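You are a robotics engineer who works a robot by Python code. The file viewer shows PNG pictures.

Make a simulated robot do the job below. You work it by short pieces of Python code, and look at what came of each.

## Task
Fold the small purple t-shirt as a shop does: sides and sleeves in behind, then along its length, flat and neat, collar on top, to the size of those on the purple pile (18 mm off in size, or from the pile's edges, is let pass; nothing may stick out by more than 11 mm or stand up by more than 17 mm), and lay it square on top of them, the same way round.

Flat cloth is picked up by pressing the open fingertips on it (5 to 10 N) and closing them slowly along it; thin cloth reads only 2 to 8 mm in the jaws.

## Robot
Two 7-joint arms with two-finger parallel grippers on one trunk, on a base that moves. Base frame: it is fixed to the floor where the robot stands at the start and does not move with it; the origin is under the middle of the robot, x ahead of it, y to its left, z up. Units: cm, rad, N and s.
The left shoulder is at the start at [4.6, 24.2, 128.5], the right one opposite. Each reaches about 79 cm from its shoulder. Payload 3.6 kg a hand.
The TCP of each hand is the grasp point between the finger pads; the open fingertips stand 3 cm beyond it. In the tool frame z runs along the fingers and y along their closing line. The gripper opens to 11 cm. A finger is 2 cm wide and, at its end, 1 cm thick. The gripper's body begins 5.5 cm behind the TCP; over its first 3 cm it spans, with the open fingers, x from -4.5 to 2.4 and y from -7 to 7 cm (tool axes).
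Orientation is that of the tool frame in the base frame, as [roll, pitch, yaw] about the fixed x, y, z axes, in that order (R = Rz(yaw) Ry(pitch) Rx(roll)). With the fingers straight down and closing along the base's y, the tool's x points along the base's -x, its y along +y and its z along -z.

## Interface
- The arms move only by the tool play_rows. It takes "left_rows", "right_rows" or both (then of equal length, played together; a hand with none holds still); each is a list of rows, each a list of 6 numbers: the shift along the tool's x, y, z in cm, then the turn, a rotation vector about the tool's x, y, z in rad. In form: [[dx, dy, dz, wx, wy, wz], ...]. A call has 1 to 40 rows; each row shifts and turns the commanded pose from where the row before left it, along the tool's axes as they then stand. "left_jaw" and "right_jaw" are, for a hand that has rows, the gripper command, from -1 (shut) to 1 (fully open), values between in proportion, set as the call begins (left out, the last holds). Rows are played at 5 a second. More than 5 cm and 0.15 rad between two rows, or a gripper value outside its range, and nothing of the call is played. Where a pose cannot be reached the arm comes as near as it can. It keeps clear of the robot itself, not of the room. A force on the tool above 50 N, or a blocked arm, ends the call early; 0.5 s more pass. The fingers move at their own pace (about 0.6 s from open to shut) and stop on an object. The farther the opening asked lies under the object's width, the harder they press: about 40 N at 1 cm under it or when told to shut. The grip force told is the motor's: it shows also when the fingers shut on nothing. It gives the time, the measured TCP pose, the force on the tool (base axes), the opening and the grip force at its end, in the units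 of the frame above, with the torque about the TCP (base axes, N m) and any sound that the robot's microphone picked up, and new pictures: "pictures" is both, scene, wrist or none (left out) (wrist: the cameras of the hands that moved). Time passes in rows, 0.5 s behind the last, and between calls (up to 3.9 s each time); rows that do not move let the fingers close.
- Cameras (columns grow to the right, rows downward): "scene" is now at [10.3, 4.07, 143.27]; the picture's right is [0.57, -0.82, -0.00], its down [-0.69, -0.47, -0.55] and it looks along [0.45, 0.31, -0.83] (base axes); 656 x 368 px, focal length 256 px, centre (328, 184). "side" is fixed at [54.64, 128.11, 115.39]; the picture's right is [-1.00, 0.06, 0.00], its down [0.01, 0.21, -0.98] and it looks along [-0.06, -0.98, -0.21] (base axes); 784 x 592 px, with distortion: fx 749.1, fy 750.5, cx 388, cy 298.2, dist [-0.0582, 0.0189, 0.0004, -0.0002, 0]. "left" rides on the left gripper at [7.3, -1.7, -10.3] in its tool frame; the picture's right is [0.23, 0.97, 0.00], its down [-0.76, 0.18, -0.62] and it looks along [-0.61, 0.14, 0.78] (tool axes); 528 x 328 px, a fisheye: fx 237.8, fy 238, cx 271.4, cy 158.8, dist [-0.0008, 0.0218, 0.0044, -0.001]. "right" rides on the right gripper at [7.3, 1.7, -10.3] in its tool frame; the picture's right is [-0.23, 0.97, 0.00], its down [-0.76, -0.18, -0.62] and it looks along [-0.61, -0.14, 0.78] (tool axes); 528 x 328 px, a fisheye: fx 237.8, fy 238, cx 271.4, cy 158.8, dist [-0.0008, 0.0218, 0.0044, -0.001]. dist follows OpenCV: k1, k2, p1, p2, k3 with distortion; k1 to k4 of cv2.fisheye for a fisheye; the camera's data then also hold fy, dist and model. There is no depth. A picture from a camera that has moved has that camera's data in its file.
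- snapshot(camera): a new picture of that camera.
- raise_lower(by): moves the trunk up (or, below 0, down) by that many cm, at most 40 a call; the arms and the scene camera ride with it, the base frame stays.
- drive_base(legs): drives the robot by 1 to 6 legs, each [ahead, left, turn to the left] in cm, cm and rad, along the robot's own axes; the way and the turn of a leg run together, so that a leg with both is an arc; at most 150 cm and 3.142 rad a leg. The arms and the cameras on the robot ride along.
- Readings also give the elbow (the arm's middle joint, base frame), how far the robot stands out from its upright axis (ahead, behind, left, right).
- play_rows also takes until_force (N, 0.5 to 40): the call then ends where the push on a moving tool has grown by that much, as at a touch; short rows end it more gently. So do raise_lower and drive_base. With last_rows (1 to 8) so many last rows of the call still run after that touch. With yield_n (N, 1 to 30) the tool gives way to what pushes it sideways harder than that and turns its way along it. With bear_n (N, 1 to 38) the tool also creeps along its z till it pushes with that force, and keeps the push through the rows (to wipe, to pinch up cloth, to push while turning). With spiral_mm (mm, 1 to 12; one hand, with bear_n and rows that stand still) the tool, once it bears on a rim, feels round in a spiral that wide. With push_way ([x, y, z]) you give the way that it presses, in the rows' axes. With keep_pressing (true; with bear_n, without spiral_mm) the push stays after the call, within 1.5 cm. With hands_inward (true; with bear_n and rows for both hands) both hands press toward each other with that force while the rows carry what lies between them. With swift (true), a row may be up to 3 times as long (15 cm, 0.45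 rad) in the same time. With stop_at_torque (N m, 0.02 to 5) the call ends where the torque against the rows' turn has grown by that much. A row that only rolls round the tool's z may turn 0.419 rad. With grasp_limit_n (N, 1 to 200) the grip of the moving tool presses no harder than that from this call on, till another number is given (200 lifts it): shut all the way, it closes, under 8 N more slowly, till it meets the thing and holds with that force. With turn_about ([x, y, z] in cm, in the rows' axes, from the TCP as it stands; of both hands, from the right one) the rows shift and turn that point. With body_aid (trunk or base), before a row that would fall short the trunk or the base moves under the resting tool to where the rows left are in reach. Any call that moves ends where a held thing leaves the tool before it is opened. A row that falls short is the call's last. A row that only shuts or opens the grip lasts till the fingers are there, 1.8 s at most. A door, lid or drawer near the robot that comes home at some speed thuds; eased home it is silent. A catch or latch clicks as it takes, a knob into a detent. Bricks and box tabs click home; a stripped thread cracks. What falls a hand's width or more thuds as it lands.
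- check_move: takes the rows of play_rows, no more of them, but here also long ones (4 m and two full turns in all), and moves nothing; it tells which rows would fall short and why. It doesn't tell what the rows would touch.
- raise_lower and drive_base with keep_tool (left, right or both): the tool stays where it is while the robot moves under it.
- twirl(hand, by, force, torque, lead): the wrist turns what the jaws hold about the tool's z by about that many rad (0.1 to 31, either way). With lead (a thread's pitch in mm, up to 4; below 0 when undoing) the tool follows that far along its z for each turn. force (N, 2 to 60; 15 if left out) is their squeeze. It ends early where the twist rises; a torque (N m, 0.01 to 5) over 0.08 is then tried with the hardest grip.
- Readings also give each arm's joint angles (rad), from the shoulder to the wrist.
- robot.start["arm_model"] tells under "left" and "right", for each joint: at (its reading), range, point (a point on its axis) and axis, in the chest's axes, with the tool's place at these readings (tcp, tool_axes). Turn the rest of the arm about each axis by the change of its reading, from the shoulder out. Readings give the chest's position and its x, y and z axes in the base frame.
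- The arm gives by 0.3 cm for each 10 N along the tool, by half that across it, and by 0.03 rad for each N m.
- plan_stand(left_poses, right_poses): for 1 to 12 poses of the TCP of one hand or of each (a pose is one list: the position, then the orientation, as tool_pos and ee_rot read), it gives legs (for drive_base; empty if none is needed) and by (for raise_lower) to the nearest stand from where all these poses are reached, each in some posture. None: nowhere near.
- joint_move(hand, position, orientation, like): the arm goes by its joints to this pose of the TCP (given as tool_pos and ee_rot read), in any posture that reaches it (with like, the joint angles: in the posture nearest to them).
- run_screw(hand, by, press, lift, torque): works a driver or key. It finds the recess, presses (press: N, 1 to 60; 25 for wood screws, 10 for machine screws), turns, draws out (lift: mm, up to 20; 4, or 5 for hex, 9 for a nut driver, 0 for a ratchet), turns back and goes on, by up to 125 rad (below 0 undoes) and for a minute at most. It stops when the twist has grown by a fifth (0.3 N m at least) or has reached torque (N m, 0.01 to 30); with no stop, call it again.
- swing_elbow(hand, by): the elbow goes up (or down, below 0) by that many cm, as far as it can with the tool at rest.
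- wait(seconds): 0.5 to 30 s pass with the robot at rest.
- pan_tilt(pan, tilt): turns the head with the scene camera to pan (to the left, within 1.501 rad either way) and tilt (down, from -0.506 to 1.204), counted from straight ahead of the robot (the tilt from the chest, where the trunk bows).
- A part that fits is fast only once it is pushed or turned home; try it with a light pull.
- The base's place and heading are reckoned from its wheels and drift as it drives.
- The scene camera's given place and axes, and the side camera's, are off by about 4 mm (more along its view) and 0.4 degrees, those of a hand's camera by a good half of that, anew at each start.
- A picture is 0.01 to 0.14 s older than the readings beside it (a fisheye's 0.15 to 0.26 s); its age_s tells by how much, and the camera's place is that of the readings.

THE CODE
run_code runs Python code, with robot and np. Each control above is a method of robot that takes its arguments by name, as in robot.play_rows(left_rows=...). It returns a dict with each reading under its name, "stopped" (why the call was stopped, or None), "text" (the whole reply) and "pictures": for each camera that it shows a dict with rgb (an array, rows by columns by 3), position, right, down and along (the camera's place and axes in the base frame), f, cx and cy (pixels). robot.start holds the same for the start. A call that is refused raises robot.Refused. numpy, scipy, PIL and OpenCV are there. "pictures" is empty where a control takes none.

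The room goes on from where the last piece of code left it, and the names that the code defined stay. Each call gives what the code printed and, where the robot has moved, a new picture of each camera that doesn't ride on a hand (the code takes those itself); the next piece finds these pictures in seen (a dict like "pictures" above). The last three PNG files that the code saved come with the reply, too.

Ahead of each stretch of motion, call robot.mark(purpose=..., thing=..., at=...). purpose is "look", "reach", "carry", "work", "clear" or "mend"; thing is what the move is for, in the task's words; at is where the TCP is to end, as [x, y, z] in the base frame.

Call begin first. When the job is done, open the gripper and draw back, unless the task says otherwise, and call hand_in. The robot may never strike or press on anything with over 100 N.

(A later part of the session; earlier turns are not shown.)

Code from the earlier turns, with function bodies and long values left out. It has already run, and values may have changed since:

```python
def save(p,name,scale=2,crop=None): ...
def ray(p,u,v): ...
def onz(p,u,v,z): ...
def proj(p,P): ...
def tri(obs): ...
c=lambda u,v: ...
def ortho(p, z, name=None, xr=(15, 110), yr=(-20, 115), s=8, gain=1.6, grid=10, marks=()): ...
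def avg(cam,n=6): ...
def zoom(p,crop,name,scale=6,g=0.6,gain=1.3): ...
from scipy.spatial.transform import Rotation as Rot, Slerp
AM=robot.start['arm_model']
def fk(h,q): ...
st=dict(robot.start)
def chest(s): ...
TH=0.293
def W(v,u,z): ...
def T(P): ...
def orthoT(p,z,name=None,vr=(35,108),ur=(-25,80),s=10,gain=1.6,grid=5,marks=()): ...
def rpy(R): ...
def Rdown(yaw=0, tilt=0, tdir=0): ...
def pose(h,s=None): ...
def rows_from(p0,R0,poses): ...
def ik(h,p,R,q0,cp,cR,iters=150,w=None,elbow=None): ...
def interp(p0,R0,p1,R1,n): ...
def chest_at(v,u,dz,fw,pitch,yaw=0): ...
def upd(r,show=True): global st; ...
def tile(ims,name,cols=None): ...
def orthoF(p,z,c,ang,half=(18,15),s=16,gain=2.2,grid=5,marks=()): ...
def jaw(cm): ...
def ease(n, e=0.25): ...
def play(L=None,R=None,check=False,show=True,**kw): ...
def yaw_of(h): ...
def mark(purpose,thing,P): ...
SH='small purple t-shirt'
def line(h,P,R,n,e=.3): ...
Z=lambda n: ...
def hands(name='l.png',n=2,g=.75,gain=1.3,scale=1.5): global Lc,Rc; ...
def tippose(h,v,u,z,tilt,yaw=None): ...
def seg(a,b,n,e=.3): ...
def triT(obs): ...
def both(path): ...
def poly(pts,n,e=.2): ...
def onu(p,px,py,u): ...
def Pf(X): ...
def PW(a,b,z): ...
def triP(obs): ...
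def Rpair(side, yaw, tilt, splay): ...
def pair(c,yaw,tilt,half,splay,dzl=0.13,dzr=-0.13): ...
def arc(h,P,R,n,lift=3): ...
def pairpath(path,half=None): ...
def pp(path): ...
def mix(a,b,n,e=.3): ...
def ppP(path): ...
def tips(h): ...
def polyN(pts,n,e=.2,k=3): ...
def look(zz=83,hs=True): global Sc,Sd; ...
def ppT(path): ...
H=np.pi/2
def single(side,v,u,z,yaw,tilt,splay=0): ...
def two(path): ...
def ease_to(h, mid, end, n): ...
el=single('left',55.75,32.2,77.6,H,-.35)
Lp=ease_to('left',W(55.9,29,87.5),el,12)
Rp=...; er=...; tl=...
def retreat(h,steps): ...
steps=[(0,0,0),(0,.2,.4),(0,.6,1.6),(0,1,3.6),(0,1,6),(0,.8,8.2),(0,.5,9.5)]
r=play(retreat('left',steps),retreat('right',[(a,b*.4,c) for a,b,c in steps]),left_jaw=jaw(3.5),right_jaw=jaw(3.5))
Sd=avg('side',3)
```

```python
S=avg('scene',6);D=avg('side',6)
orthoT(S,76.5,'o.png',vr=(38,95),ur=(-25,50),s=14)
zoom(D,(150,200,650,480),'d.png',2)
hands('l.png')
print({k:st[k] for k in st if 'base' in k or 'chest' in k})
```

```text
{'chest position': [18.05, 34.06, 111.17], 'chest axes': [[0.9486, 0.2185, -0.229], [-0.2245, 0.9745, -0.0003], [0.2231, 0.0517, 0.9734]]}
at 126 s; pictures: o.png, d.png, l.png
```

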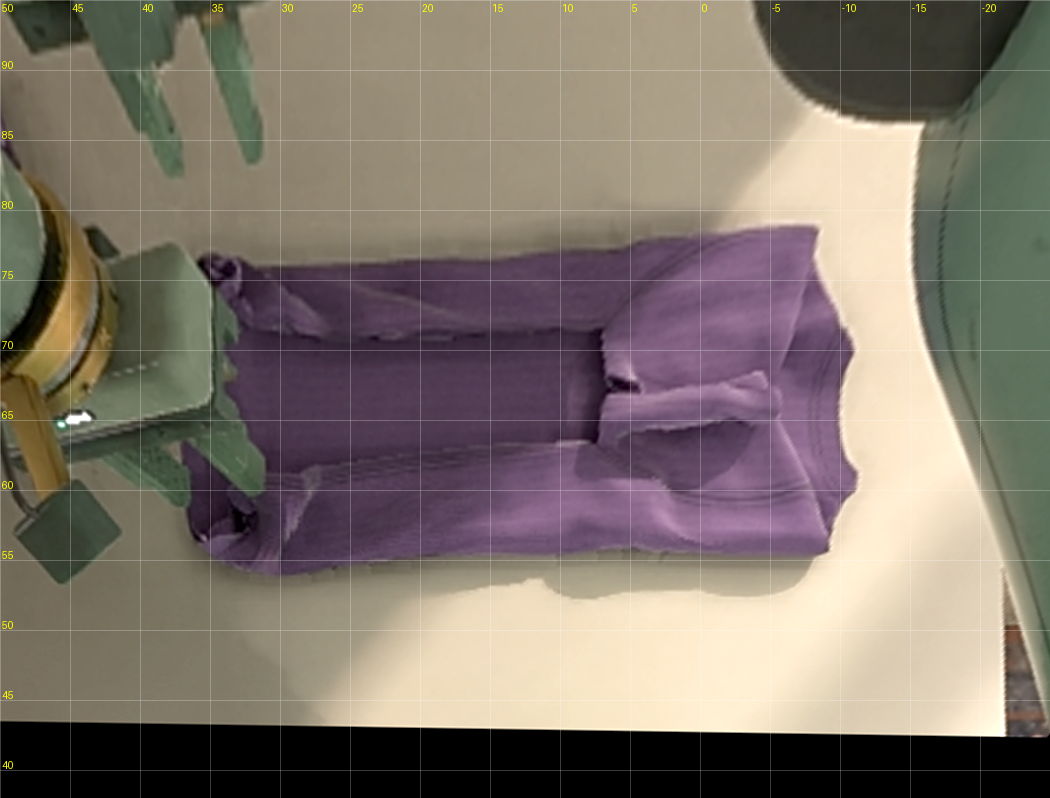

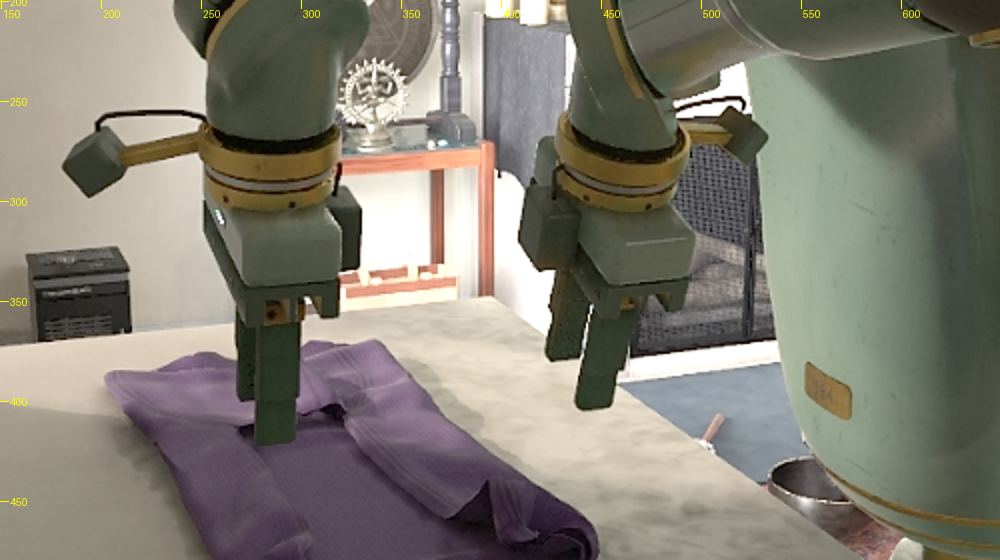

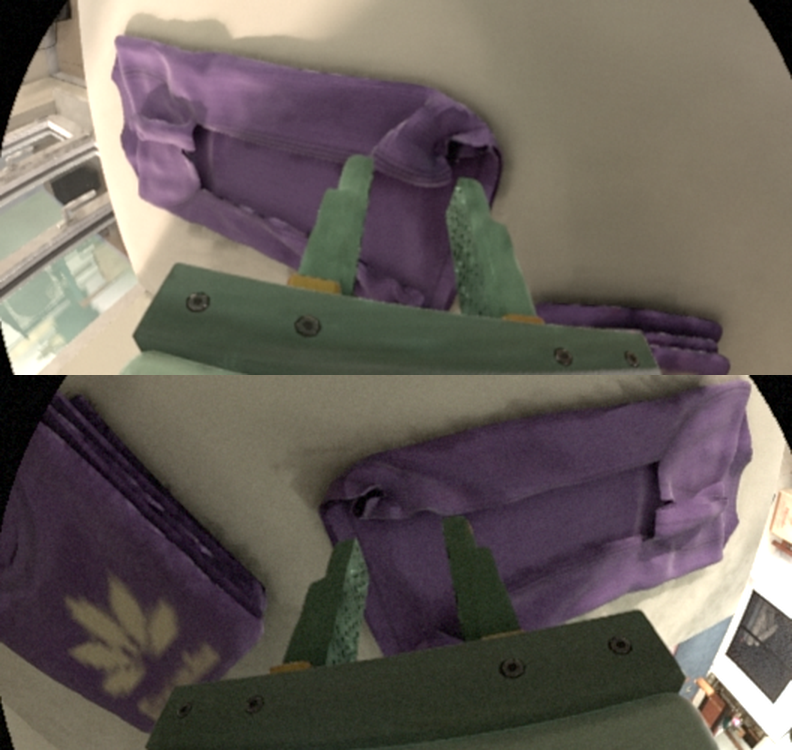

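```python
Lc=avg('left',8);Rc=avg('right',8)
zoom(Lc,(220,40,360,160),'a.png',7,g=.7,gain=1.5)
zoom(Rc,(190,30,330,150),'b.png',7,g=.6,gain=1.7)
zoom(D,(190,355,480,540),'d.png',4,g=.7,gain=1.4)
```

```text
at 126 s; pictures: a.png, b.png, d.png
```

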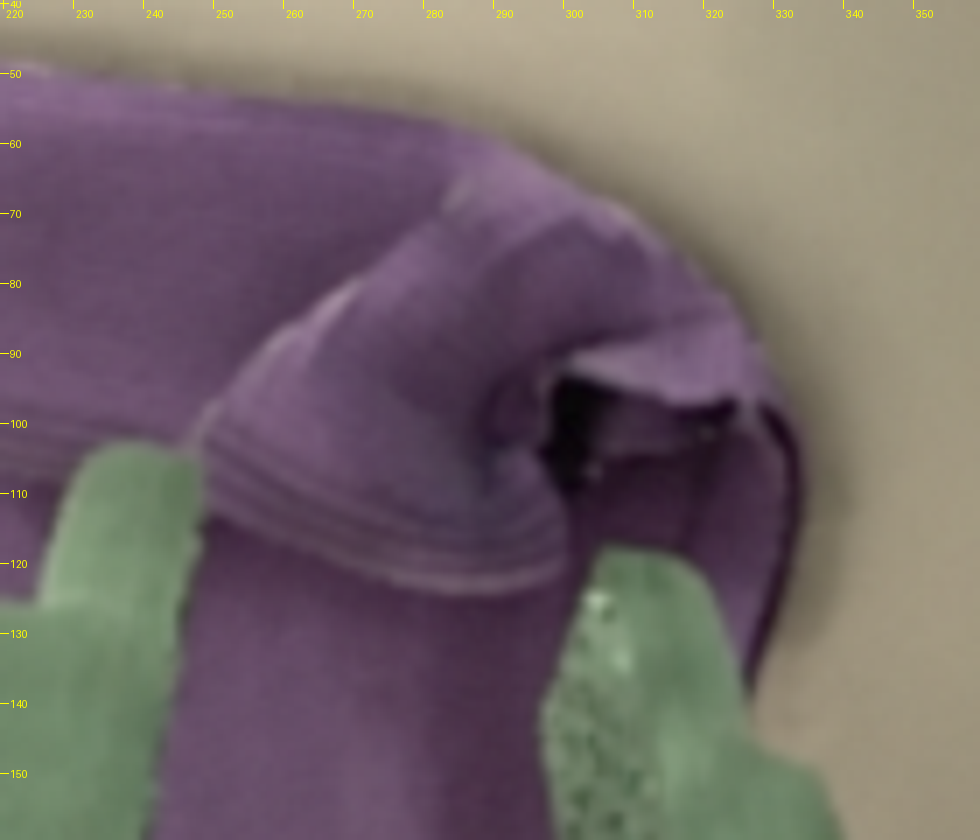

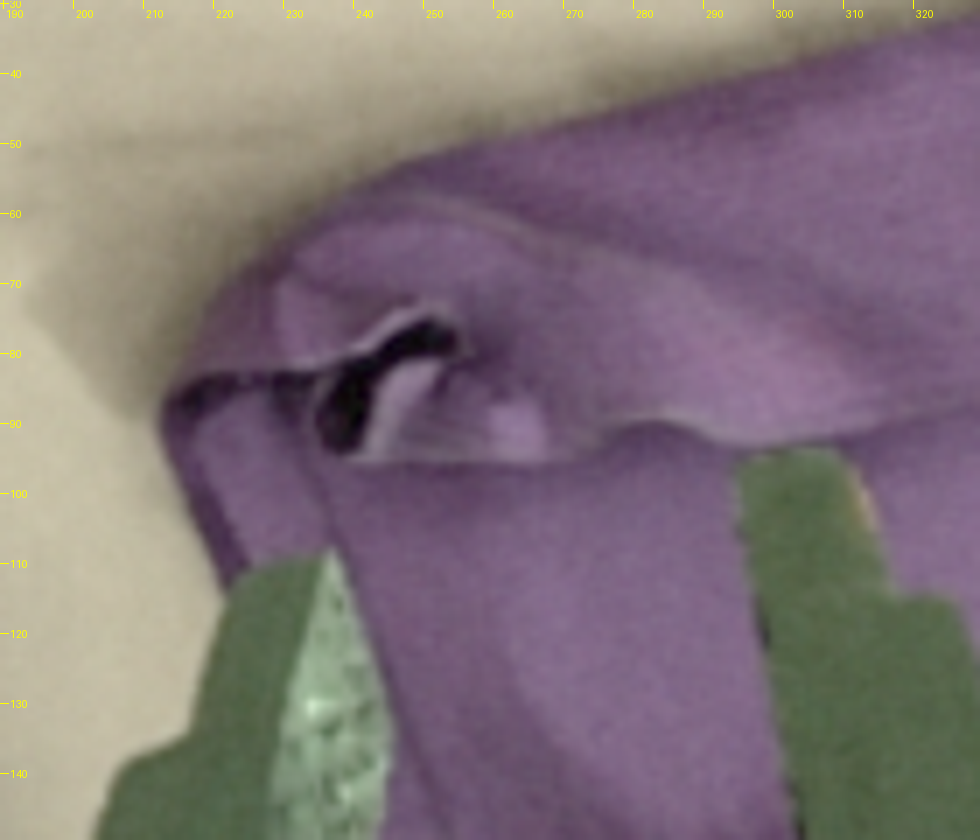

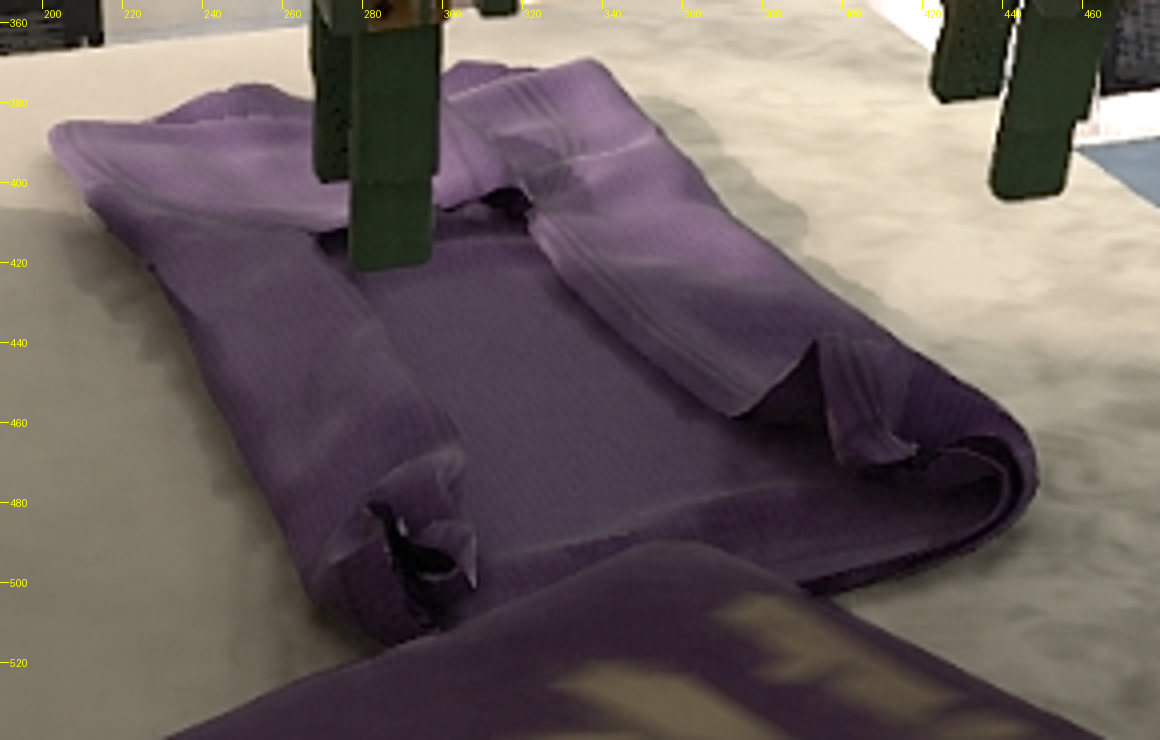

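```python
orthoT(Lc,77.0,'a.png',vr=(48,72),ur=(15,42),s=36,grid=2)
orthoT(S,77.0,'b.png',vr=(48,72),ur=(15,42),s=36,grid=2)
orthoT(S,77.0,'c.png',vr=(50,82),ur=(-15,14),s=30,grid=2)
```

```text
at 126 s; pictures: a.png, b.png, c.png
```

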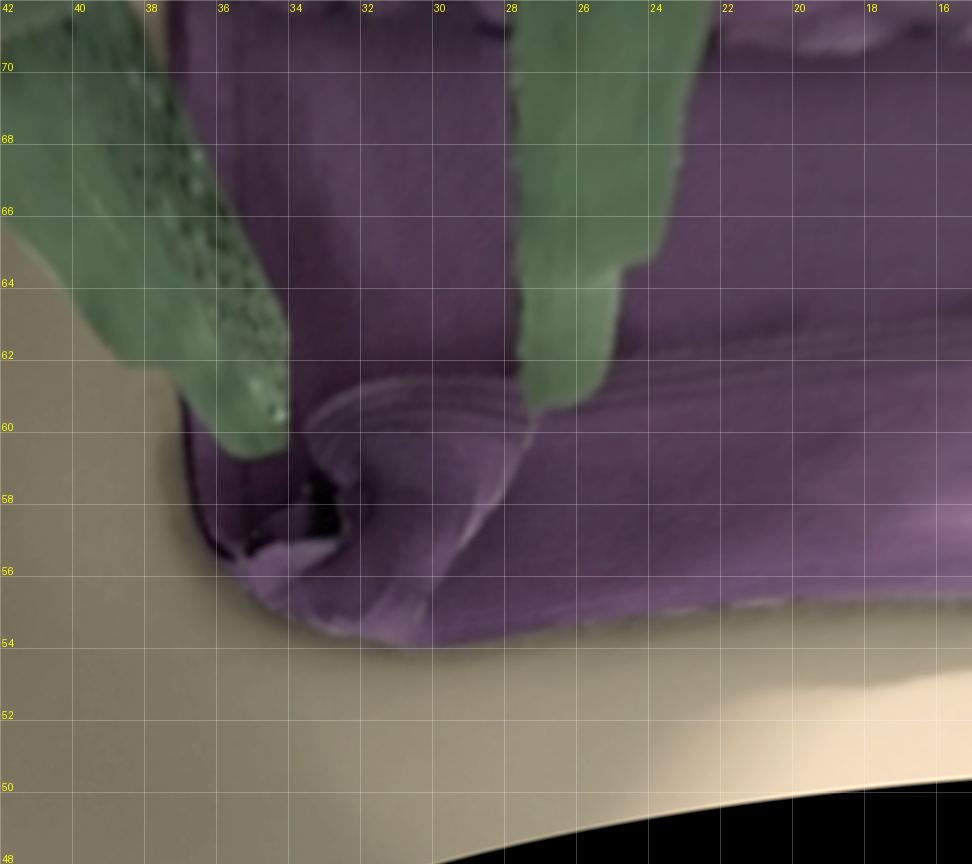

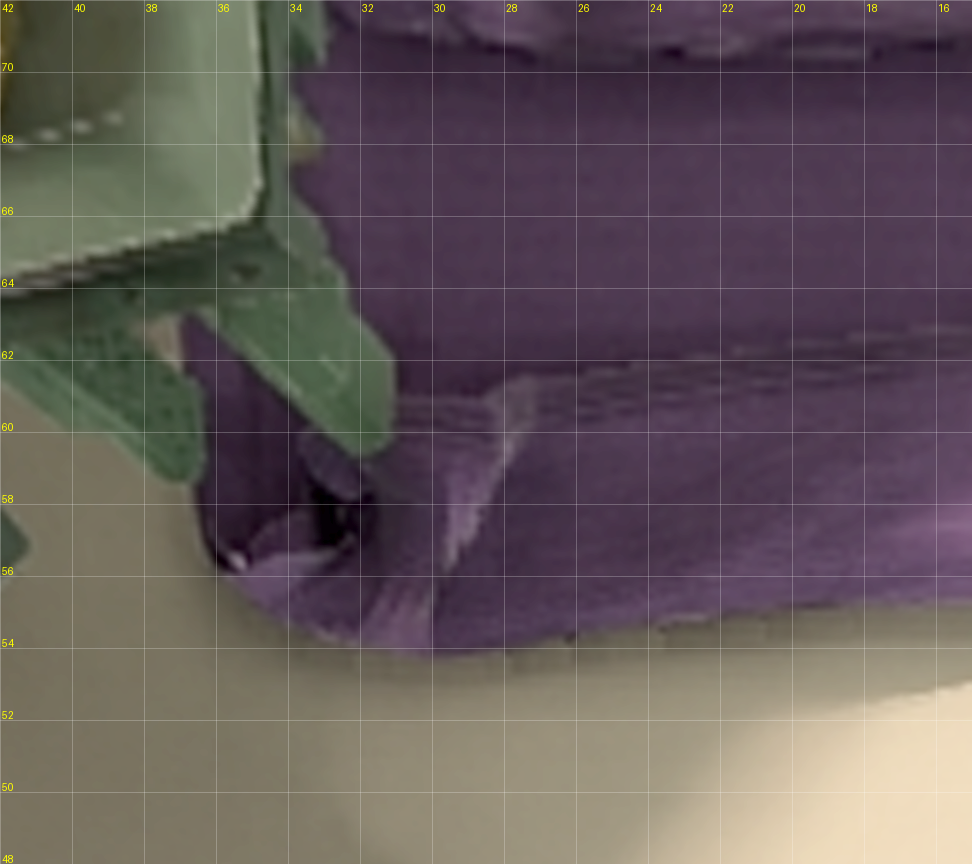

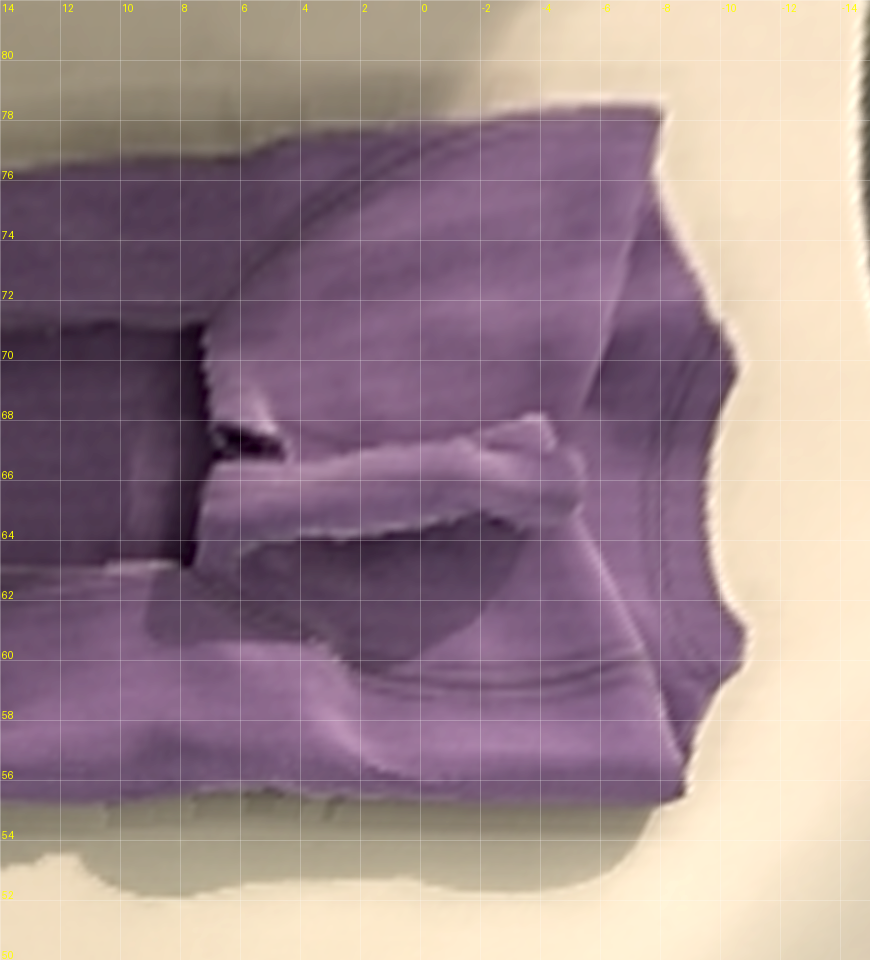

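```python
print([k for k in st]); 
def leg_to(v,u,hd):
    b=st.get('base_pose') or st.get('base')
    return b
for k in st:
    if 'left' not in k and 'right' not in k: print(k,st[k])
```

```text
p)', 'robot x, y, heading', 'stands out', 'chest position', 'chest axes', 'head pan, tilt', 'pictures', 'arm_model', "left joints allow a turn about the tool's z of", "right joints allow a turn about the tool's z of", 'left_mean force', 'right_mean force']
stopped None
text time_s: 0.0
left_tool_pos: [30.32, 32.34, 105.13]
left_ee_rot: [3.14, 0.006, -3.14]
left_force: [0.0, 0.0, 0.0]
left_ft_torque: [0.0, 0.0, 0.0]
left_finger_gap: 10.99
left_grasp_force: 0.0
left_joint angles: [0.684, 1.356, -0.737, 2.402, 2.016, -1.984, 1.616]
left_elbow: [11.3, 54.19, 122.71]
right_tool_pos: [28.0, 2.25, 104.03]
right_ee_rot: [-3.14, -0.002, -3.138]
right_force: [0.0, 0.0, 0.0]
right_ft_torque: [0.0, 0.0, 0.0]
right_finger_gap: 10.99
right_grasp_force: 0.0
right_joint angles: [1.559, 0.133, -1.703, 2.066, -2.271, 1.792, -1.758]
right_elbow: [35.77, -25.49, 125.51]
trunk travel left (down, up): [-40.0, 36.3]
robot x, y, heading: [0.05, -0.2, -0.001]
stands out: [42.0, 28.0, 61.0, 32.0]
chest position: [2.67, 0.02, 129.12]
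chest axes: [[0.9973, 0.0, -0.0735], [0.0, 1.0, -0.0002], [0.0735, 0.0002, 0.9973]]
head pan, tilt: [0.606, 0.986]
time_s 125.8
robot x, y, heading [10.0, 32.01, 0.229]
stands out [64.0, 32.0, 50.0, 31.0]
chest position [18.05, 34.06, 111.17]
chest axes [[0.9486, 0.2185, -0.229], [-0.2245, 0.9745, -0.0003], [0.2231, 0.0517, 0.9734]]
head pan, tilt [0.051, 0.852]
pictures {'scene': {'position': array([ 10.3 ,   4.07, 143.27]), 'right': array([ 5.691e-01, -8.222e-01, -1.000e-04]), 'down': array([-0.6862, -0.4749, -0.551 ]), 'along': array([ 0.453 ,  0.3136, -0.8345]), 'f': 255.8, 'cx': 328.0, 'cy': 184.0, 'age_s': 0.05, 'rgb': array([[[117, 106,  86],
        [111,  99,  80],
        [112, 100,  81],
        ...,
        [ 88, 104,  88],
        [ 88, 104,  88],
        [ 88, 103,  88]],

       [[110,  99,  79],
        [111,  99,  80],
        [112,  99,  80],
        ...,
        [ 89, 104,  88],
        [ 86, 102,  86],
        [ 89, 104,  88]],

       [[112, 100,  80],
        [111, 100,  79],
        [112, 100,  81],
        ...,
        [ 87, 103,  88],
        [ 86, 101,  86],
        [ 88, 103,  88]],

       ...,

       [[ 91, 111,  89],
        [ 90, 109,  87],
        [ 90, 109,  86],
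        ...,
        [ 57,  35,  30],
        [ 45,  26,  22],
        [ 41,  24,  22]],

       [[ 92, 110,  89],
        [ 91, 110,  88],
        [ 92, 111,  88],
        ...,
        [ 81,  55,  50],
        [ 57,  37,  33],
        [ 36,  22,  22]],

       [[ 91, 110,  88],
        [ 91, 110,  87],
        [ 91, 110,  88],
        ...,
        [ 99,  67,  60],
        [ 72,  47,  42],
        [ 46,  30,  28]]], shape=(368, 656, 3), dtype=uint8)}, 'right': {'position': array([ 20.77,   3.95, 114.36]), 'right': array([ 0.2244,  0.9746, -0.0017]), 'down': array([ 0.7627, -0.1745,  0.6227]), 'along': array([ 0.6066, -0.1411, -0.7824]), 'f': 237.8, 'cx': 271.4, 'cy': 158.8, 'fy': 238.0, 'dist': array([-0.0008,  0.0218,  0.0044, -0.001 ]), 'model': 'fisheye', 'age_s': 0.216, 'rgb': array([[[3, 1, 1],
        [0, 0, 0],
        [0, 1, 0],
        ...,
        [2, 2, 3],
        [6, 4, 5],
        [2, 0, 1]],

       [[2, 1, 1],
        [1, 0, 1],
        [0, 1, 0],
        ...,
        [0, 0, 0],
        [1, 0, 1],
        [2, 1, 0]],

       [[2, 0, 2],
        [0, 1, 1],
        [1, 2, 1],
        ...,
        [2, 1, 3],
        [5, 3, 5],
        [2, 1, 0]],

       ...,

       [[0, 0, 0],
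        [0, 0, 0],
        [0, 0, 0],
        ...,
        [0, 2, 0],
        [0, 1, 1],
        [0, 0, 0]],

       [[0, 0, 0],
        [0, 0, 0],
        [0, 0, 0],
        ...,
        [2, 5, 2],
        [2, 2, 1],
        [1, 1, 0]],

       [[5, 6, 6],
        [7, 7, 8],
        [6, 6, 5],
        ...,
        [0, 0, 0],
        [2, 2, 2],
        [3, 2, 5]]], shape=(328, 528, 3), dtype=uint8)}, 'left': {'position': array([ 22.94,  30.59, 115.34]), 'right': array([-2.296e-01,  9.733e-01,  6.000e-04]), 'down': array([0.7575, 0.1782, 0.628 ]), 'along': array([ 0.6111,  0.1447, -0.7782]), 'f': 237.8, 'cx': 271.4, 'cy': 158.8, 'fy': 238.0, 'dist': array([-0.0008,  0.0218,  0.0044, -0.001 ]), 'model': 'fisheye', 'age_s': 0.154, 'rgb': array([[[2, 1, 2],
        [0, 0, 0],
        [0, 0, 0],
        ...,
        [0, 0, 0],
        [0, 0, 0],
        [0, 0, 0]],

       [[0, 0, 1],
        [0, 1, 1],
        [0, 0, 0],
        ...,
        [0, 0, 0],
        [1, 1, 1],
        [0, 1, 1]],

       [[0, 0, 0],
        [1, 2, 1],
        [0, 0, 0],
        ...,
        [0, 0, 1],
        [1, 1, 1],
        [0, 0, 0]],

       ...,

       [[0, 0, 0],
        [0, 0, 0],
        [0, 0, 0],
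        ...,
        [0, 0, 0],
        [0, 0, 0],
        [0, 0, 0]],

       [[0, 0, 0],
        [0, 0, 0],
        [0, 0, 0],
        ...,
        [0, 0, 0],
        [2, 1, 2],
        [1, 0, 0]],

       [[0, 0, 0],
        [0, 0, 0],
        [0, 0, 0],
        ...,
        [0, 0, 0],
        [3, 1, 2],
        [2, 1, 1]]], shape=(328, 528, 3), dtype=uint8)}, 'side': {'position': array([ 54.64, 128.11, 115.39]), 'right': array([-0.998 ,  0.0629,  0.    ]), 'down': array([ 0.0133,  0.2108, -0.9774]), 'along': array([-0.0615, -0.9755, -0.2112]), 'f': 749.1, 'cx': 388.0, 'cy': 298.2, 'fy': 750.5, 'dist': array([-0.0582,  0.0189,  0.0004, -0.0002,  0.    ]), 'model': 'radial', 'age_s': 0.124, 'rgb': array([[[146, 137, 123],
        [102,  95,  85],
        [ 49,  43,  37],
        ...,
        [248, 244, 221],
        [248, 244, 220],
        [249, 244, 223]],

       [[137, 129, 115],
        [100,  94,  84],
        [ 48,  43,  36],
        ...,
        [250, 244, 222],
        [250, 244, 222],
        [250, 246, 223]],

       [[132, 123, 110],
        [104,  97,  88],
        [ 54,  49,  42],
        ...,
        [249, 244, 221],
        [250, 245, 222],
        [250, 245, 223]],

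       ...,

       [[ 59,  54,  43],
        [ 57,  52,  41],
        [ 57,  52,  41],
        ...,
        [142, 122, 110],
        [125, 108,  97],
        [ 96,  80,  70]],

       [[ 55,  51,  40],
        [ 57,  52,  41],
        [ 57,  52,  41],
        ...,
        [134, 108,  98],
        [131, 111, 100],
        [113,  95,  84]],

       [[ 54,  49,  38],
        [ 57,  51,  41],
        [ 57,  51,  41],
        ...,
        [ 98,  65,  56],
        [113,  88,  78],
        [129, 108,  97]]], shape=(592, 784, 3), dtype=uint8)}}
arm_model {'left': {'at': [0.68452, 1.3563, -0.73653, 2.40157, 2.0162, -1.98461, 1.61548], 'range': [[-1.15192, 2.96706], [-0.40143, 2.56563], [-2.56563, 2.56563], [0.03491, 2.51327], [-2.86234, 2.86234], [-2.86234, 2.86234], [-3.00197, 3.00197]], 'point': [[1.99, 17.34, -0.47], [1.99, 24.15, -0.47], [3.25, 33.29, -2.01], [9.07, 54.22, -5.73], [16.7, 48.29, -5.26], [27.81, 32.27, -3.41], [28.24, 32.28, -8.89]], 'axis': [[0.0, -1.0, -0.0002], [0.7745, -0.0001, 0.6325], [-0.1347, -0.9771, 0.1647], [-0.0625, -0.1575, -0.9855], [-0.5674, 0.8179, -0.0948], [-0.9021, 0.0355, 0.4301], [-0.0793, -0.0022, 0.9969]], 'slides': [False, False, False, False, False, False, False], 'tcp': [29.31, 32.31, -22.35], 'tool_axes': [[-0.9969, -0.0023, -0.0793], [-0.0025, 1.0, 0.002], [0.0793, 0.0022, -0.9969]]}, 'right': {'at': [1.55928, 0.13352, -1.70362, 2.06734, -2.27155, 1.79315, -1.75807], 'range': [[-1.15192, 2.96706], [-0.40143, 2.56563], [-2.56563, 2.56563], [0.03491, 2.51327], [-2.86234, 2.86234], [-2.86234, 2.86234], [-3.00197, 3.00197]], 'point': [[1.99, -17.39, -0.48], [1.99, -24.19, -0.48], [11.26, -25.44, -0.58], [33.29, -25.48, -1.22], [32.72, -15.91, -2.46], [25.72, 2.24, -4.66], [26.12, 2.24, -10.15]], 'axis': [[0.0, -1.0, -0.0002], [-0.0111,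 0.0002, -0.9999], [0.991, -0.133, -0.0111], [0.0287, 0.1311, 0.991], [-0.3574, 0.9272, -0.1123], [-0.8127, 0.1582, -0.5608], [0.0725, -0.0013, -0.9974]], 'slides': [False, False, False, False, False, False, False], 'tcp': [27.09, 2.22, -23.61], 'tool_axes': [[-0.9974, -0.0027, -0.0725], [-0.0026, 1.0, -0.0015], [0.0725, -0.0013, -0.9974]]}}
at 126 s; pictures: none, as the robot has not moved
```

```python
def baseT():
    b=st['robot x, y, heading'];t=T(np.array([b[0],b[1],0.]));return t[0],t[1],b[2]-TH
def leg_to(v,u,hd):
    b=st['robot x, y, heading'];d=W(v,u,0)[:2]-np.array(b[:2]);dh=TH+hd-b[2];m=b[2]+dh/2
    c,s=np.cos(m),np.sin(m);k=1 if abs(dh)<1e-3 else (dh/2)/np.sin(dh/2)
    return [float(k*(c*d[0]+s*d[1])),float(k*(-s*d[0]+c*d[1])),float(dh)]
def ride(P,R,frm,to):
    # pose after the base has gone from frm to to (table v,u,heading)
    Rz=Rot.from_euler('z',to[2]-frm[2]).as_matrix()
    return W(to[0],to[1],0)+Rz@(P-W(frm[0],frm[1],0)),Rz@R
def sim(h,path,q,ch,every=1,pr=True):
    worst=0;lim=np.array(AM[h]['range'])
    for i,(P,R) in enumerate(path):
        q,e,el=ik(h,P,R,q,*ch);worst=max(worst,e)
        if pr and (i%every==0 or e>.3 or i==len(path)-1): print(h[0],i,T(P).round(0),'e',round(e,2),'q',q.round(2),'el',T(el).round(0))
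    return q,worst
def interp(a,b,n,e=.3):
    sl=Slerp([0,1],Rot.from_matrix([a[1],b[1]]));return [(a[0]+(b[0]-a[0])*t,sl(min(1,t)).as_matrix()) for t in ease(n,e)]
B0=baseT();B1=(14.0,10.5,0.);print(B0,leg_to(*B1))
ch=chest_at(B1[0],B1[1],-17.93,5.63,.231,0)
UL,UR=28.3,-6.8
hang=polyN([(55.5,0,0,0),(58,6,.1,.5),(70,26,.3,1),(86,41,.5,1.2)],16,k=2)
lay=polyN([(86,41,.5,1.2),(80,37,.5,1.2),(54,5,.5,1.2),(50,.6,.55,1)],20,k=2)
for h,k in(('left',0),('right',1)):
    a=ride(*pose(h),B0,B1)
    g=tippose(h,55.5,UL if k==0 else UR,78.5,0)
    path=interp(a,g,14)+both(hang)[k]+both(lay)[k]
    sim(h,path,st[h+'_joint angles'],ch,4)
```

```text
(np.float64(18.819126637283333), np.float64(27.75753181768676), -0.06399999999999997) [-4.2652405782537555, -17.405852897050526, 0.06399999999999997]
l 0 [51. 19. 90.] e 0.01 q [ 2.    0.74 -1.9   2.38  1.81 -1.16  1.98] el [ 49.  54. 114.]
l 4 [52. 22. 87.] e 0.0 q [ 1.94  0.76 -1.91  2.28  1.91 -1.27  1.38] el [ 48.  54. 113.]
l 8 [54. 25. 84.] e 0.0 q [ 1.87  0.77 -1.92  2.2   1.91 -1.42  0.77] el [ 48.  54. 111.]
l 12 [55. 28. 82.] e 0.02 q [ 1.81  0.78 -1.94  2.16  1.81 -1.5   0.31] el [ 48.  55. 109.]
l 16 [58. 29. 86.] e 0.0 q [ 1.91  0.81 -1.9   2.19  1.83 -1.55  0.29] el [ 48.  55. 112.]
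l 20 [65. 29. 99.] e 0.0 q [ 2.16  0.77 -1.78  1.99  2.12 -1.7   0.15] el [ 47.  54. 118.]
l 24 [ 74.  29. 110.] e 0.0 q [ 2.27  0.61 -1.69  1.55  2.23 -1.82 -0.06] el [ 49.  50. 122.]
l 28 [ 84.  29. 119.] e 0.01 q [ 2.28  0.32 -1.59  0.87  2.17 -1.87 -0.42] el [ 51.  42. 124.]
l 32 [ 80.  29. 117.] e 0.0 q [ 2.29  0.47 -1.62  1.2   2.16 -1.84 -0.25] el [ 50.  46. 124.]
l 36 [ 72.  29. 108.] e 0.0 q [ 2.25  0.72 -1.7   1.82  2.01 -1.71  0.06] el [ 47.  53. 121.]
l 40 [64. 29. 98.] e 0.0 q [ 2.14  0.85 -1.8   2.24  1.75 -1.63  0.35] el [ 46.  56. 117.]
l 44 [56. 29. 88.] e 1.65 q [ 1.94  0.88 -1.97  2.48  1.38 -1.68  0.7 ] el [ 46.  57. 112.]
l 45 [54. 29. 86.] e 3.41 q [ 1.86  0.87 -2.03  2.48  1.27 -1.71  0.79] el [ 46.  57. 110.]
l 46 [52. 29. 83.] e 4.81 q [ 1.78  0.85 -2.09  2.48  1.14 -1.77  0.88] el [ 47.  56. 108.]
l 47 [50. 29. 82.] e 5.7 q [ 1.7   0.83 -2.14  2.48  1.04 -1.84  0.97] el [ 47.  56. 106.]
l 48 [49. 29. 80.] e 5.92 q [ 1.64  0.81 -2.18  2.48  0.97 -1.89  1.03] el [ 47.  56. 105.]
l 49 [48. 29. 80.] e 5.9 q [ 1.61  0.8  -2.2   2.48  0.93 -1.92  1.06] el [ 47.  55. 104.]
r 0 [68. 19. 90.] e 0.0 q [ 1.92 -0.31 -1.91  0.88 -1.92  1.87  0.52] el [ 53.  -2. 113.]
r 4 [64. 11. 87.] e 0.0 q [ 1.88  0.06 -1.83  1.43 -2.01  1.79  1.25] el [ 55. -13. 112.]
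r 8 [59.  2. 84.] e 0.0 q [ 1.77  0.45 -1.78  1.87 -2.16  1.72  1.96] el [ 53. -25. 109.]
r 12 [56. -6. 82.] e 0.0 q [ 1.66  0.77 -1.75  2.14 -2.32  1.67  2.43] el [ 48. -33. 106.]
r 16 [58. -7. 86.] e 0.0 q [ 1.74  0.82 -1.72  2.18 -2.34  1.7   2.44] el [ 48. -34. 108.]
r 20 [65. -7. 99.] e 0.0 q [ 2.01  0.76 -1.62  1.98 -2.19  1.84  2.21] el [ 48. -33. 115.]
r 24 [ 74.  -7. 110.] e 0.0 q [ 2.2   0.6  -1.6   1.55 -2.15  1.89  1.91] el [ 49. -29. 121.]
r 28 [ 84.  -7. 119.] e 0.01 q [ 2.28  0.3  -1.62  0.86 -2.13  1.85  1.54] el [ 51. -20. 124.]
r 32 [ 81.  -7. 117.] e 0.0 q [ 2.28  0.45 -1.6   1.19 -2.16  1.84  1.73] el [ 50. -25. 124.]
r 36 [ 72.  -7. 108.] e 0.0 q [ 2.16  0.71 -1.59  1.81 -2.26  1.79  2.12] el [ 48. -32. 119.]
r 40 [64. -7. 98.] e 0.0 q [ 2.01  0.85 -1.66  2.23 -2.46  1.75  2.45] el [ 47. -35. 115.]
r 44 [56. -7. 88.] e 1.05 q [ 1.82  0.87 -1.86  2.48 -2.83  1.76  2.75] el [ 46. -36. 110.]
r 45 [54. -7. 86.] e 2.43 q [ 1.96  0.8  -2.14  2.48 -2.83  1.64  2.97] el [ 48. -34. 112.]
r 46 [52. -7. 83.] e 5.06 q [ 1.89  0.77 -2.2   2.48 -2.83  1.68  2.97] el [ 48. -34. 111.]
r 47 [50. -7. 81.] e 8.07 q [ 1.84  0.74 -2.26  2.48 -2.83  1.73  2.97] el [ 49. -33. 109.]
r 48 [49. -7. 80.] e 10.05 q [ 1.81  0.71 -2.3   2.48 -2.83  1.76  2.97] el [ 49. -32. 109.]
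r 49 [49. -7. 79.] e 11.07 q [ 1.8   0.69 -2.32  2.48 -2.83  1.77  2.97] el [ 49. -32. 108.]
at 126 s; pictures: none, as the robot has not moved
```

```python
B1=(11.5,10.5,0.)
ch=chest_at(B1[0],B1[1],-17.93,5.63,.231,0)
hang=polyN([(55.5,0,0,0),(58,6,.1,.5),(70,26,.35,1),(90,40,.75,1.2)],16,k=2)
lay=polyN([(90,40,.75,1.2),(83,36,.65,1.2),(54.5,5,.4,1.2),(51,.6,.35,1)],20,k=2)
for h,k in(('left',0),('right',1)):
    a=ride(*pose(h),B0,B1)
    g=tippose(h,55.5,UL if k==0 else UR,78.5,0)
    path=interp(a,g,14)+both(hang)[k]+both(lay)[k]
    sim(h,path,st[h+'_joint angles'],ch,7)
```

```text
l 0 [48. 19. 90.] e 0.01 q [ 2.    0.74 -1.9   2.38  1.81 -1.16  1.98] el [ 46.  54. 114.]
l 7 [52. 24. 85.] e 0.0 q [ 1.88  0.76 -1.91  2.16  1.95 -1.39  0.87] el [ 46.  54. 111.]
l 14 [56. 28. 81.] e 0.01 q [ 1.77  0.76 -1.91  2.06  1.79 -1.5   0.2 ] el [ 46.  54. 108.]
l 21 [ 68.  29. 103.] e 0.0 q [ 2.18  0.71 -1.73  1.81  2.12 -1.73  0.06] el [ 45.  53. 119.]
l 28 [ 87.  29. 118.] e 0.0 q [ 2.17  0.31 -1.53  0.85  1.8  -1.55 -0.55] el [ 50.  41. 121.]
l 35 [ 77.  29. 110.] e 0.0 q [ 2.16  0.62 -1.62  1.56  1.86 -1.65 -0.11] el [ 47.  50. 120.]
l 42 [61. 29. 93.] e 0.0 q [ 2.    0.85 -1.81  2.23  1.62 -1.61  0.36] el [ 44.  56. 114.]
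l 49 [50. 29. 80.] e 0.01 q [ 1.68  0.85 -2.02  2.45  1.22 -1.63  0.69] el [ 44.  56. 106.]
r 0 [65. 19. 90.] e 0.0 q [ 1.92 -0.31 -1.91  0.88 -1.92  1.87  0.52] el [ 50.  -2. 113.]
r 7 [60.  4. 85.] e 0.0 q [ 1.81  0.34 -1.79  1.71 -2.11  1.73  1.75] el [ 52. -21. 110.]
r 14 [56. -7. 80.] e 0.0 q [ 1.63  0.76 -1.75  2.04 -2.32  1.62  2.4 ] el [ 46. -33. 106.]
r 21 [ 68.  -7. 103.] e 0.0 q [ 2.08  0.7  -1.61  1.8  -2.19  1.83  2.1 ] el [ 46. -32. 117.]
r 28 [ 87.  -7. 118.] e 0.0 q [ 2.17  0.29 -1.53  0.84 -2.24  1.54  1.69] el [ 50. -20. 121.]
r 35 [ 77.  -7. 110.] e 0.0 q [ 2.13  0.61 -1.58  1.55 -2.31  1.67  2.03] el [ 48. -29. 119.]
r 42 [62. -7. 93.] e 0.0 q [ 1.89  0.84 -1.7   2.22 -2.54  1.69  2.49] el [ 45. -35. 112.]
r 49 [50. -7. 80.] e 0.45 q [ 1.79  0.78 -2.14  2.44 -2.83  1.54  2.97] el [ 46. -34. 108.]
at 126 s; pictures: none, as the robot has not moved
```

```python
gL=tippose('left',55.2,28.3,80.5,0);gR=tippose('right',56.0,-6.8,80.5,0)
mark('mend',SH,gL[0])
r=upd(robot.drive_base(legs=[leg_to(*B1)]));print(baseT())
L=arc('left',*gL,12);R_=arc('right',*gR,12)
# make sure the right wrist turns the short way on from -180 deg
print(np.round(rows_from(*pose('right'),R_),2)[::3])
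c=play(L,R_,check=True)
```

```text
t 127.9 stopped None
left T [48.27 18.98 90.07] rot [-2.792, 0.002, -2.789] F [0.2, 0.1, -0.9] gap 3.48 0.0 q [2.004, 0.726, -1.897, 2.389, 1.792, -1.157, 2.049]
right T [65.82 19.78 89.85] rot [2.939, 0.003, 0.351] F [-1.3, 0.4, -1.3] gap 3.5 0.1 q [1.922, -0.339, -1.916, 0.822, -1.92, 1.881, 0.45]
(np.float64(11.816589740985266), np.float64(11.089689215358641), -0.009000000000000008)
[[-0.52  1.16  0.24  0.   -0.    0.05]
 [-0.47  3.83  0.91  0.02 -0.02  0.17]
 [ 1.15  2.69  1.06  0.02 -0.02  0.17]
 [ 1.09  0.81  1.11  0.01 -0.01  0.15]]
check: every row is in reach
at 128 s; pictures: scene, side
```

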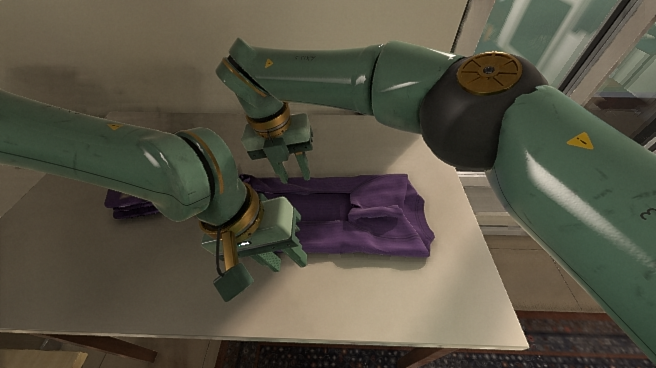

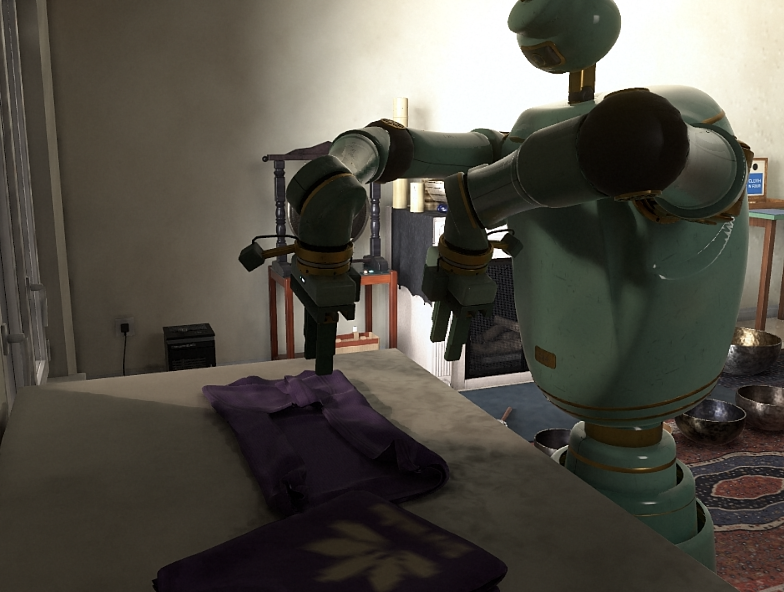

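```python
L=arc('left',*gL,15);R_=arc('right',*gR,15)
r=play(L,R_,left_jaw=jaw(4),right_jaw=jaw(4))
hands('l.png',4)
S=avg('scene',4)
tile_ims=[orthoT(p,77,None,vr=(46,72),ur=ur,s=20,grid=2,gain=1.5) for p,ur in((Lc,(18,42)),(Rc,(-16,8)))]
tile(tile_ims,'o.png',2)
orthoT(S,76.8,'s.png',vr=(44,85),ur=(-20,45),s=14)
```

```text
t 131.4 stopped None
left T [55.17 28.34 83.51] rot [3.142, -0.002, 1.864] F [-0.7, 0.0, 1.0] gap 3.98 0.0 q [1.798, 0.782, -1.852, 2.11, 1.89, -1.588, 0.257]
right T [56.01 -6.87 83.56] rot [-3.138, -0.002, -1.279] F [-1.1, 0.0, -0.5] gap 4.01 0.0 q [1.698, 0.78, -1.726, 2.068, -2.264, 1.688, 2.361]
at 131 s; pictures: scene, side, l.png, o.png, s.png
```

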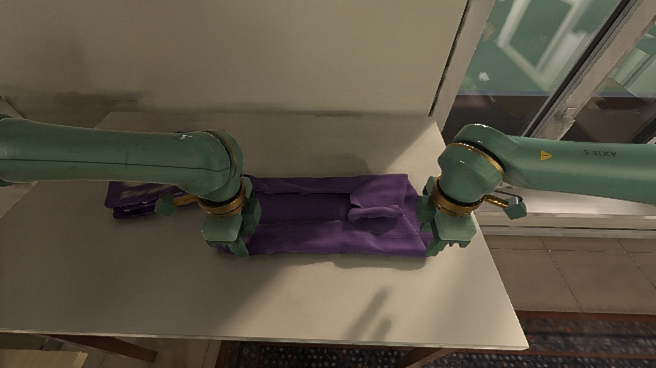

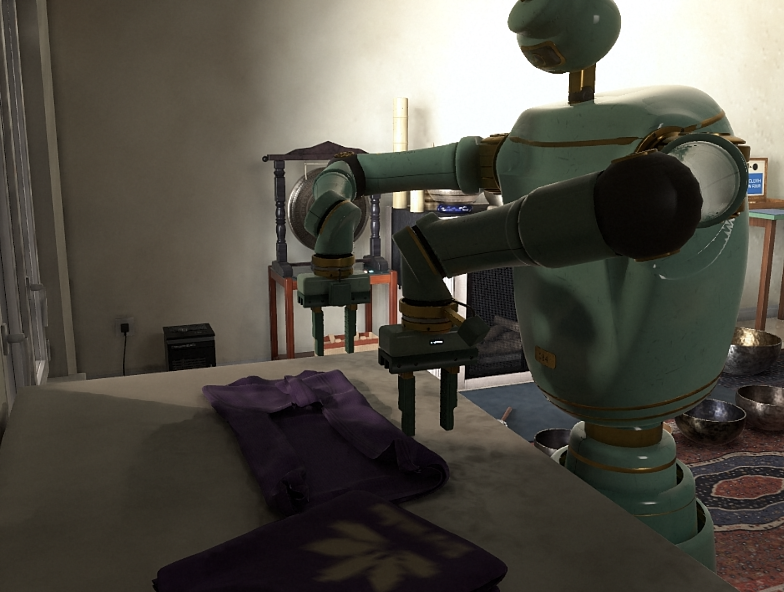

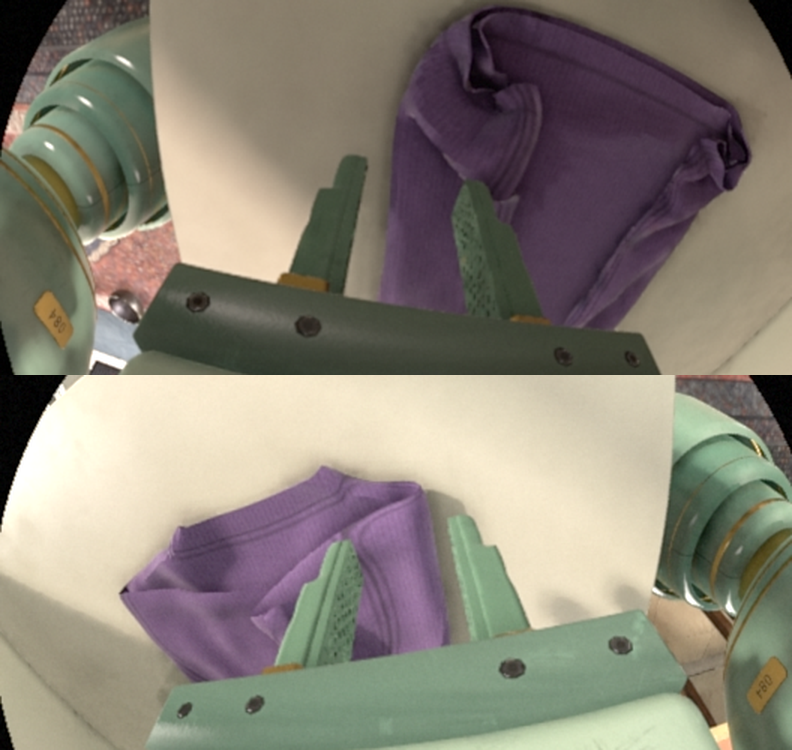

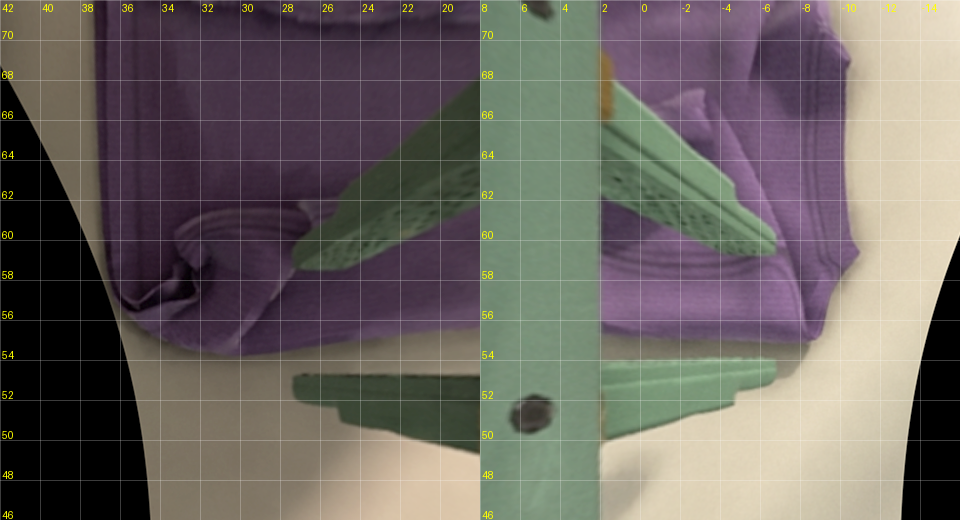

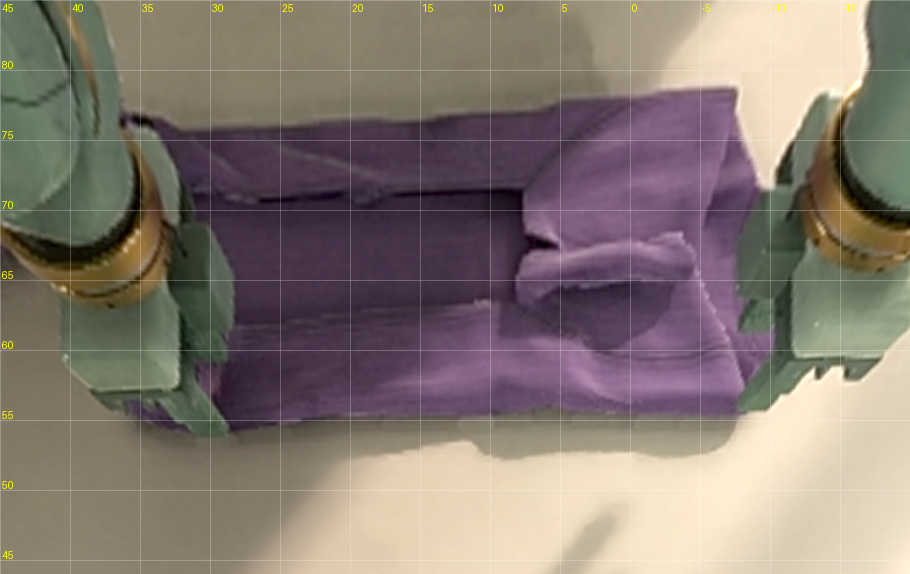

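```python
gL=tippose('left',55.1,27.5,77.3,0);gR=tippose('right',55.8,-6.3,77.2,0)
mark('mend',SH,gL[0])
play(line('left',*gL,5),line('right',*gR,5),show=False)
upd(robot.play_rows(left_rows=Z(8),right_rows=Z(8),bear_n=7))
upd(robot.play_rows(left_rows=Z(7),right_rows=Z(7),bear_n=7,left_jaw=-1,right_jaw=-1,grasp_limit_n=25))
hands('l.png',3)
```

```text
t 134.7 stopped None
left T [55.08 27.45 79.66] rot [3.138, -0.002, 1.867] F [-1.9, 0.6, 6.8] gap 3.96 0.0 q [1.702, 0.737, -1.869, 2.061, 1.77, -1.532, 0.26]
right T [55.74 -6.24 79.36] rot [-3.133, 0.0, -1.279] F [-0.2, -1.1, 6.3] gap 4.01 0.3 q [1.6, 0.747, -1.751, 2.025, -2.339, 1.618, 2.405]
t 137.7 stopped None
left T [55.12 27.43 79.67] rot [3.138, 0.002, 1.864] F [-1.5, 0.3, 6.7] gap 0.36 24.2 q [1.7, 0.74, -1.868, 2.059, 1.77, -1.529, 0.253]
right T [55.76 -6.21 79.38] rot [-3.14, 0.0, -1.272] F [0.1, -0.7, 6.9] gap 0.43 24.4 q [1.6, 0.745, -1.749, 2.019, -2.33, 1.62, 2.393]
at 138 s; pictures: scene, side, l.png
```

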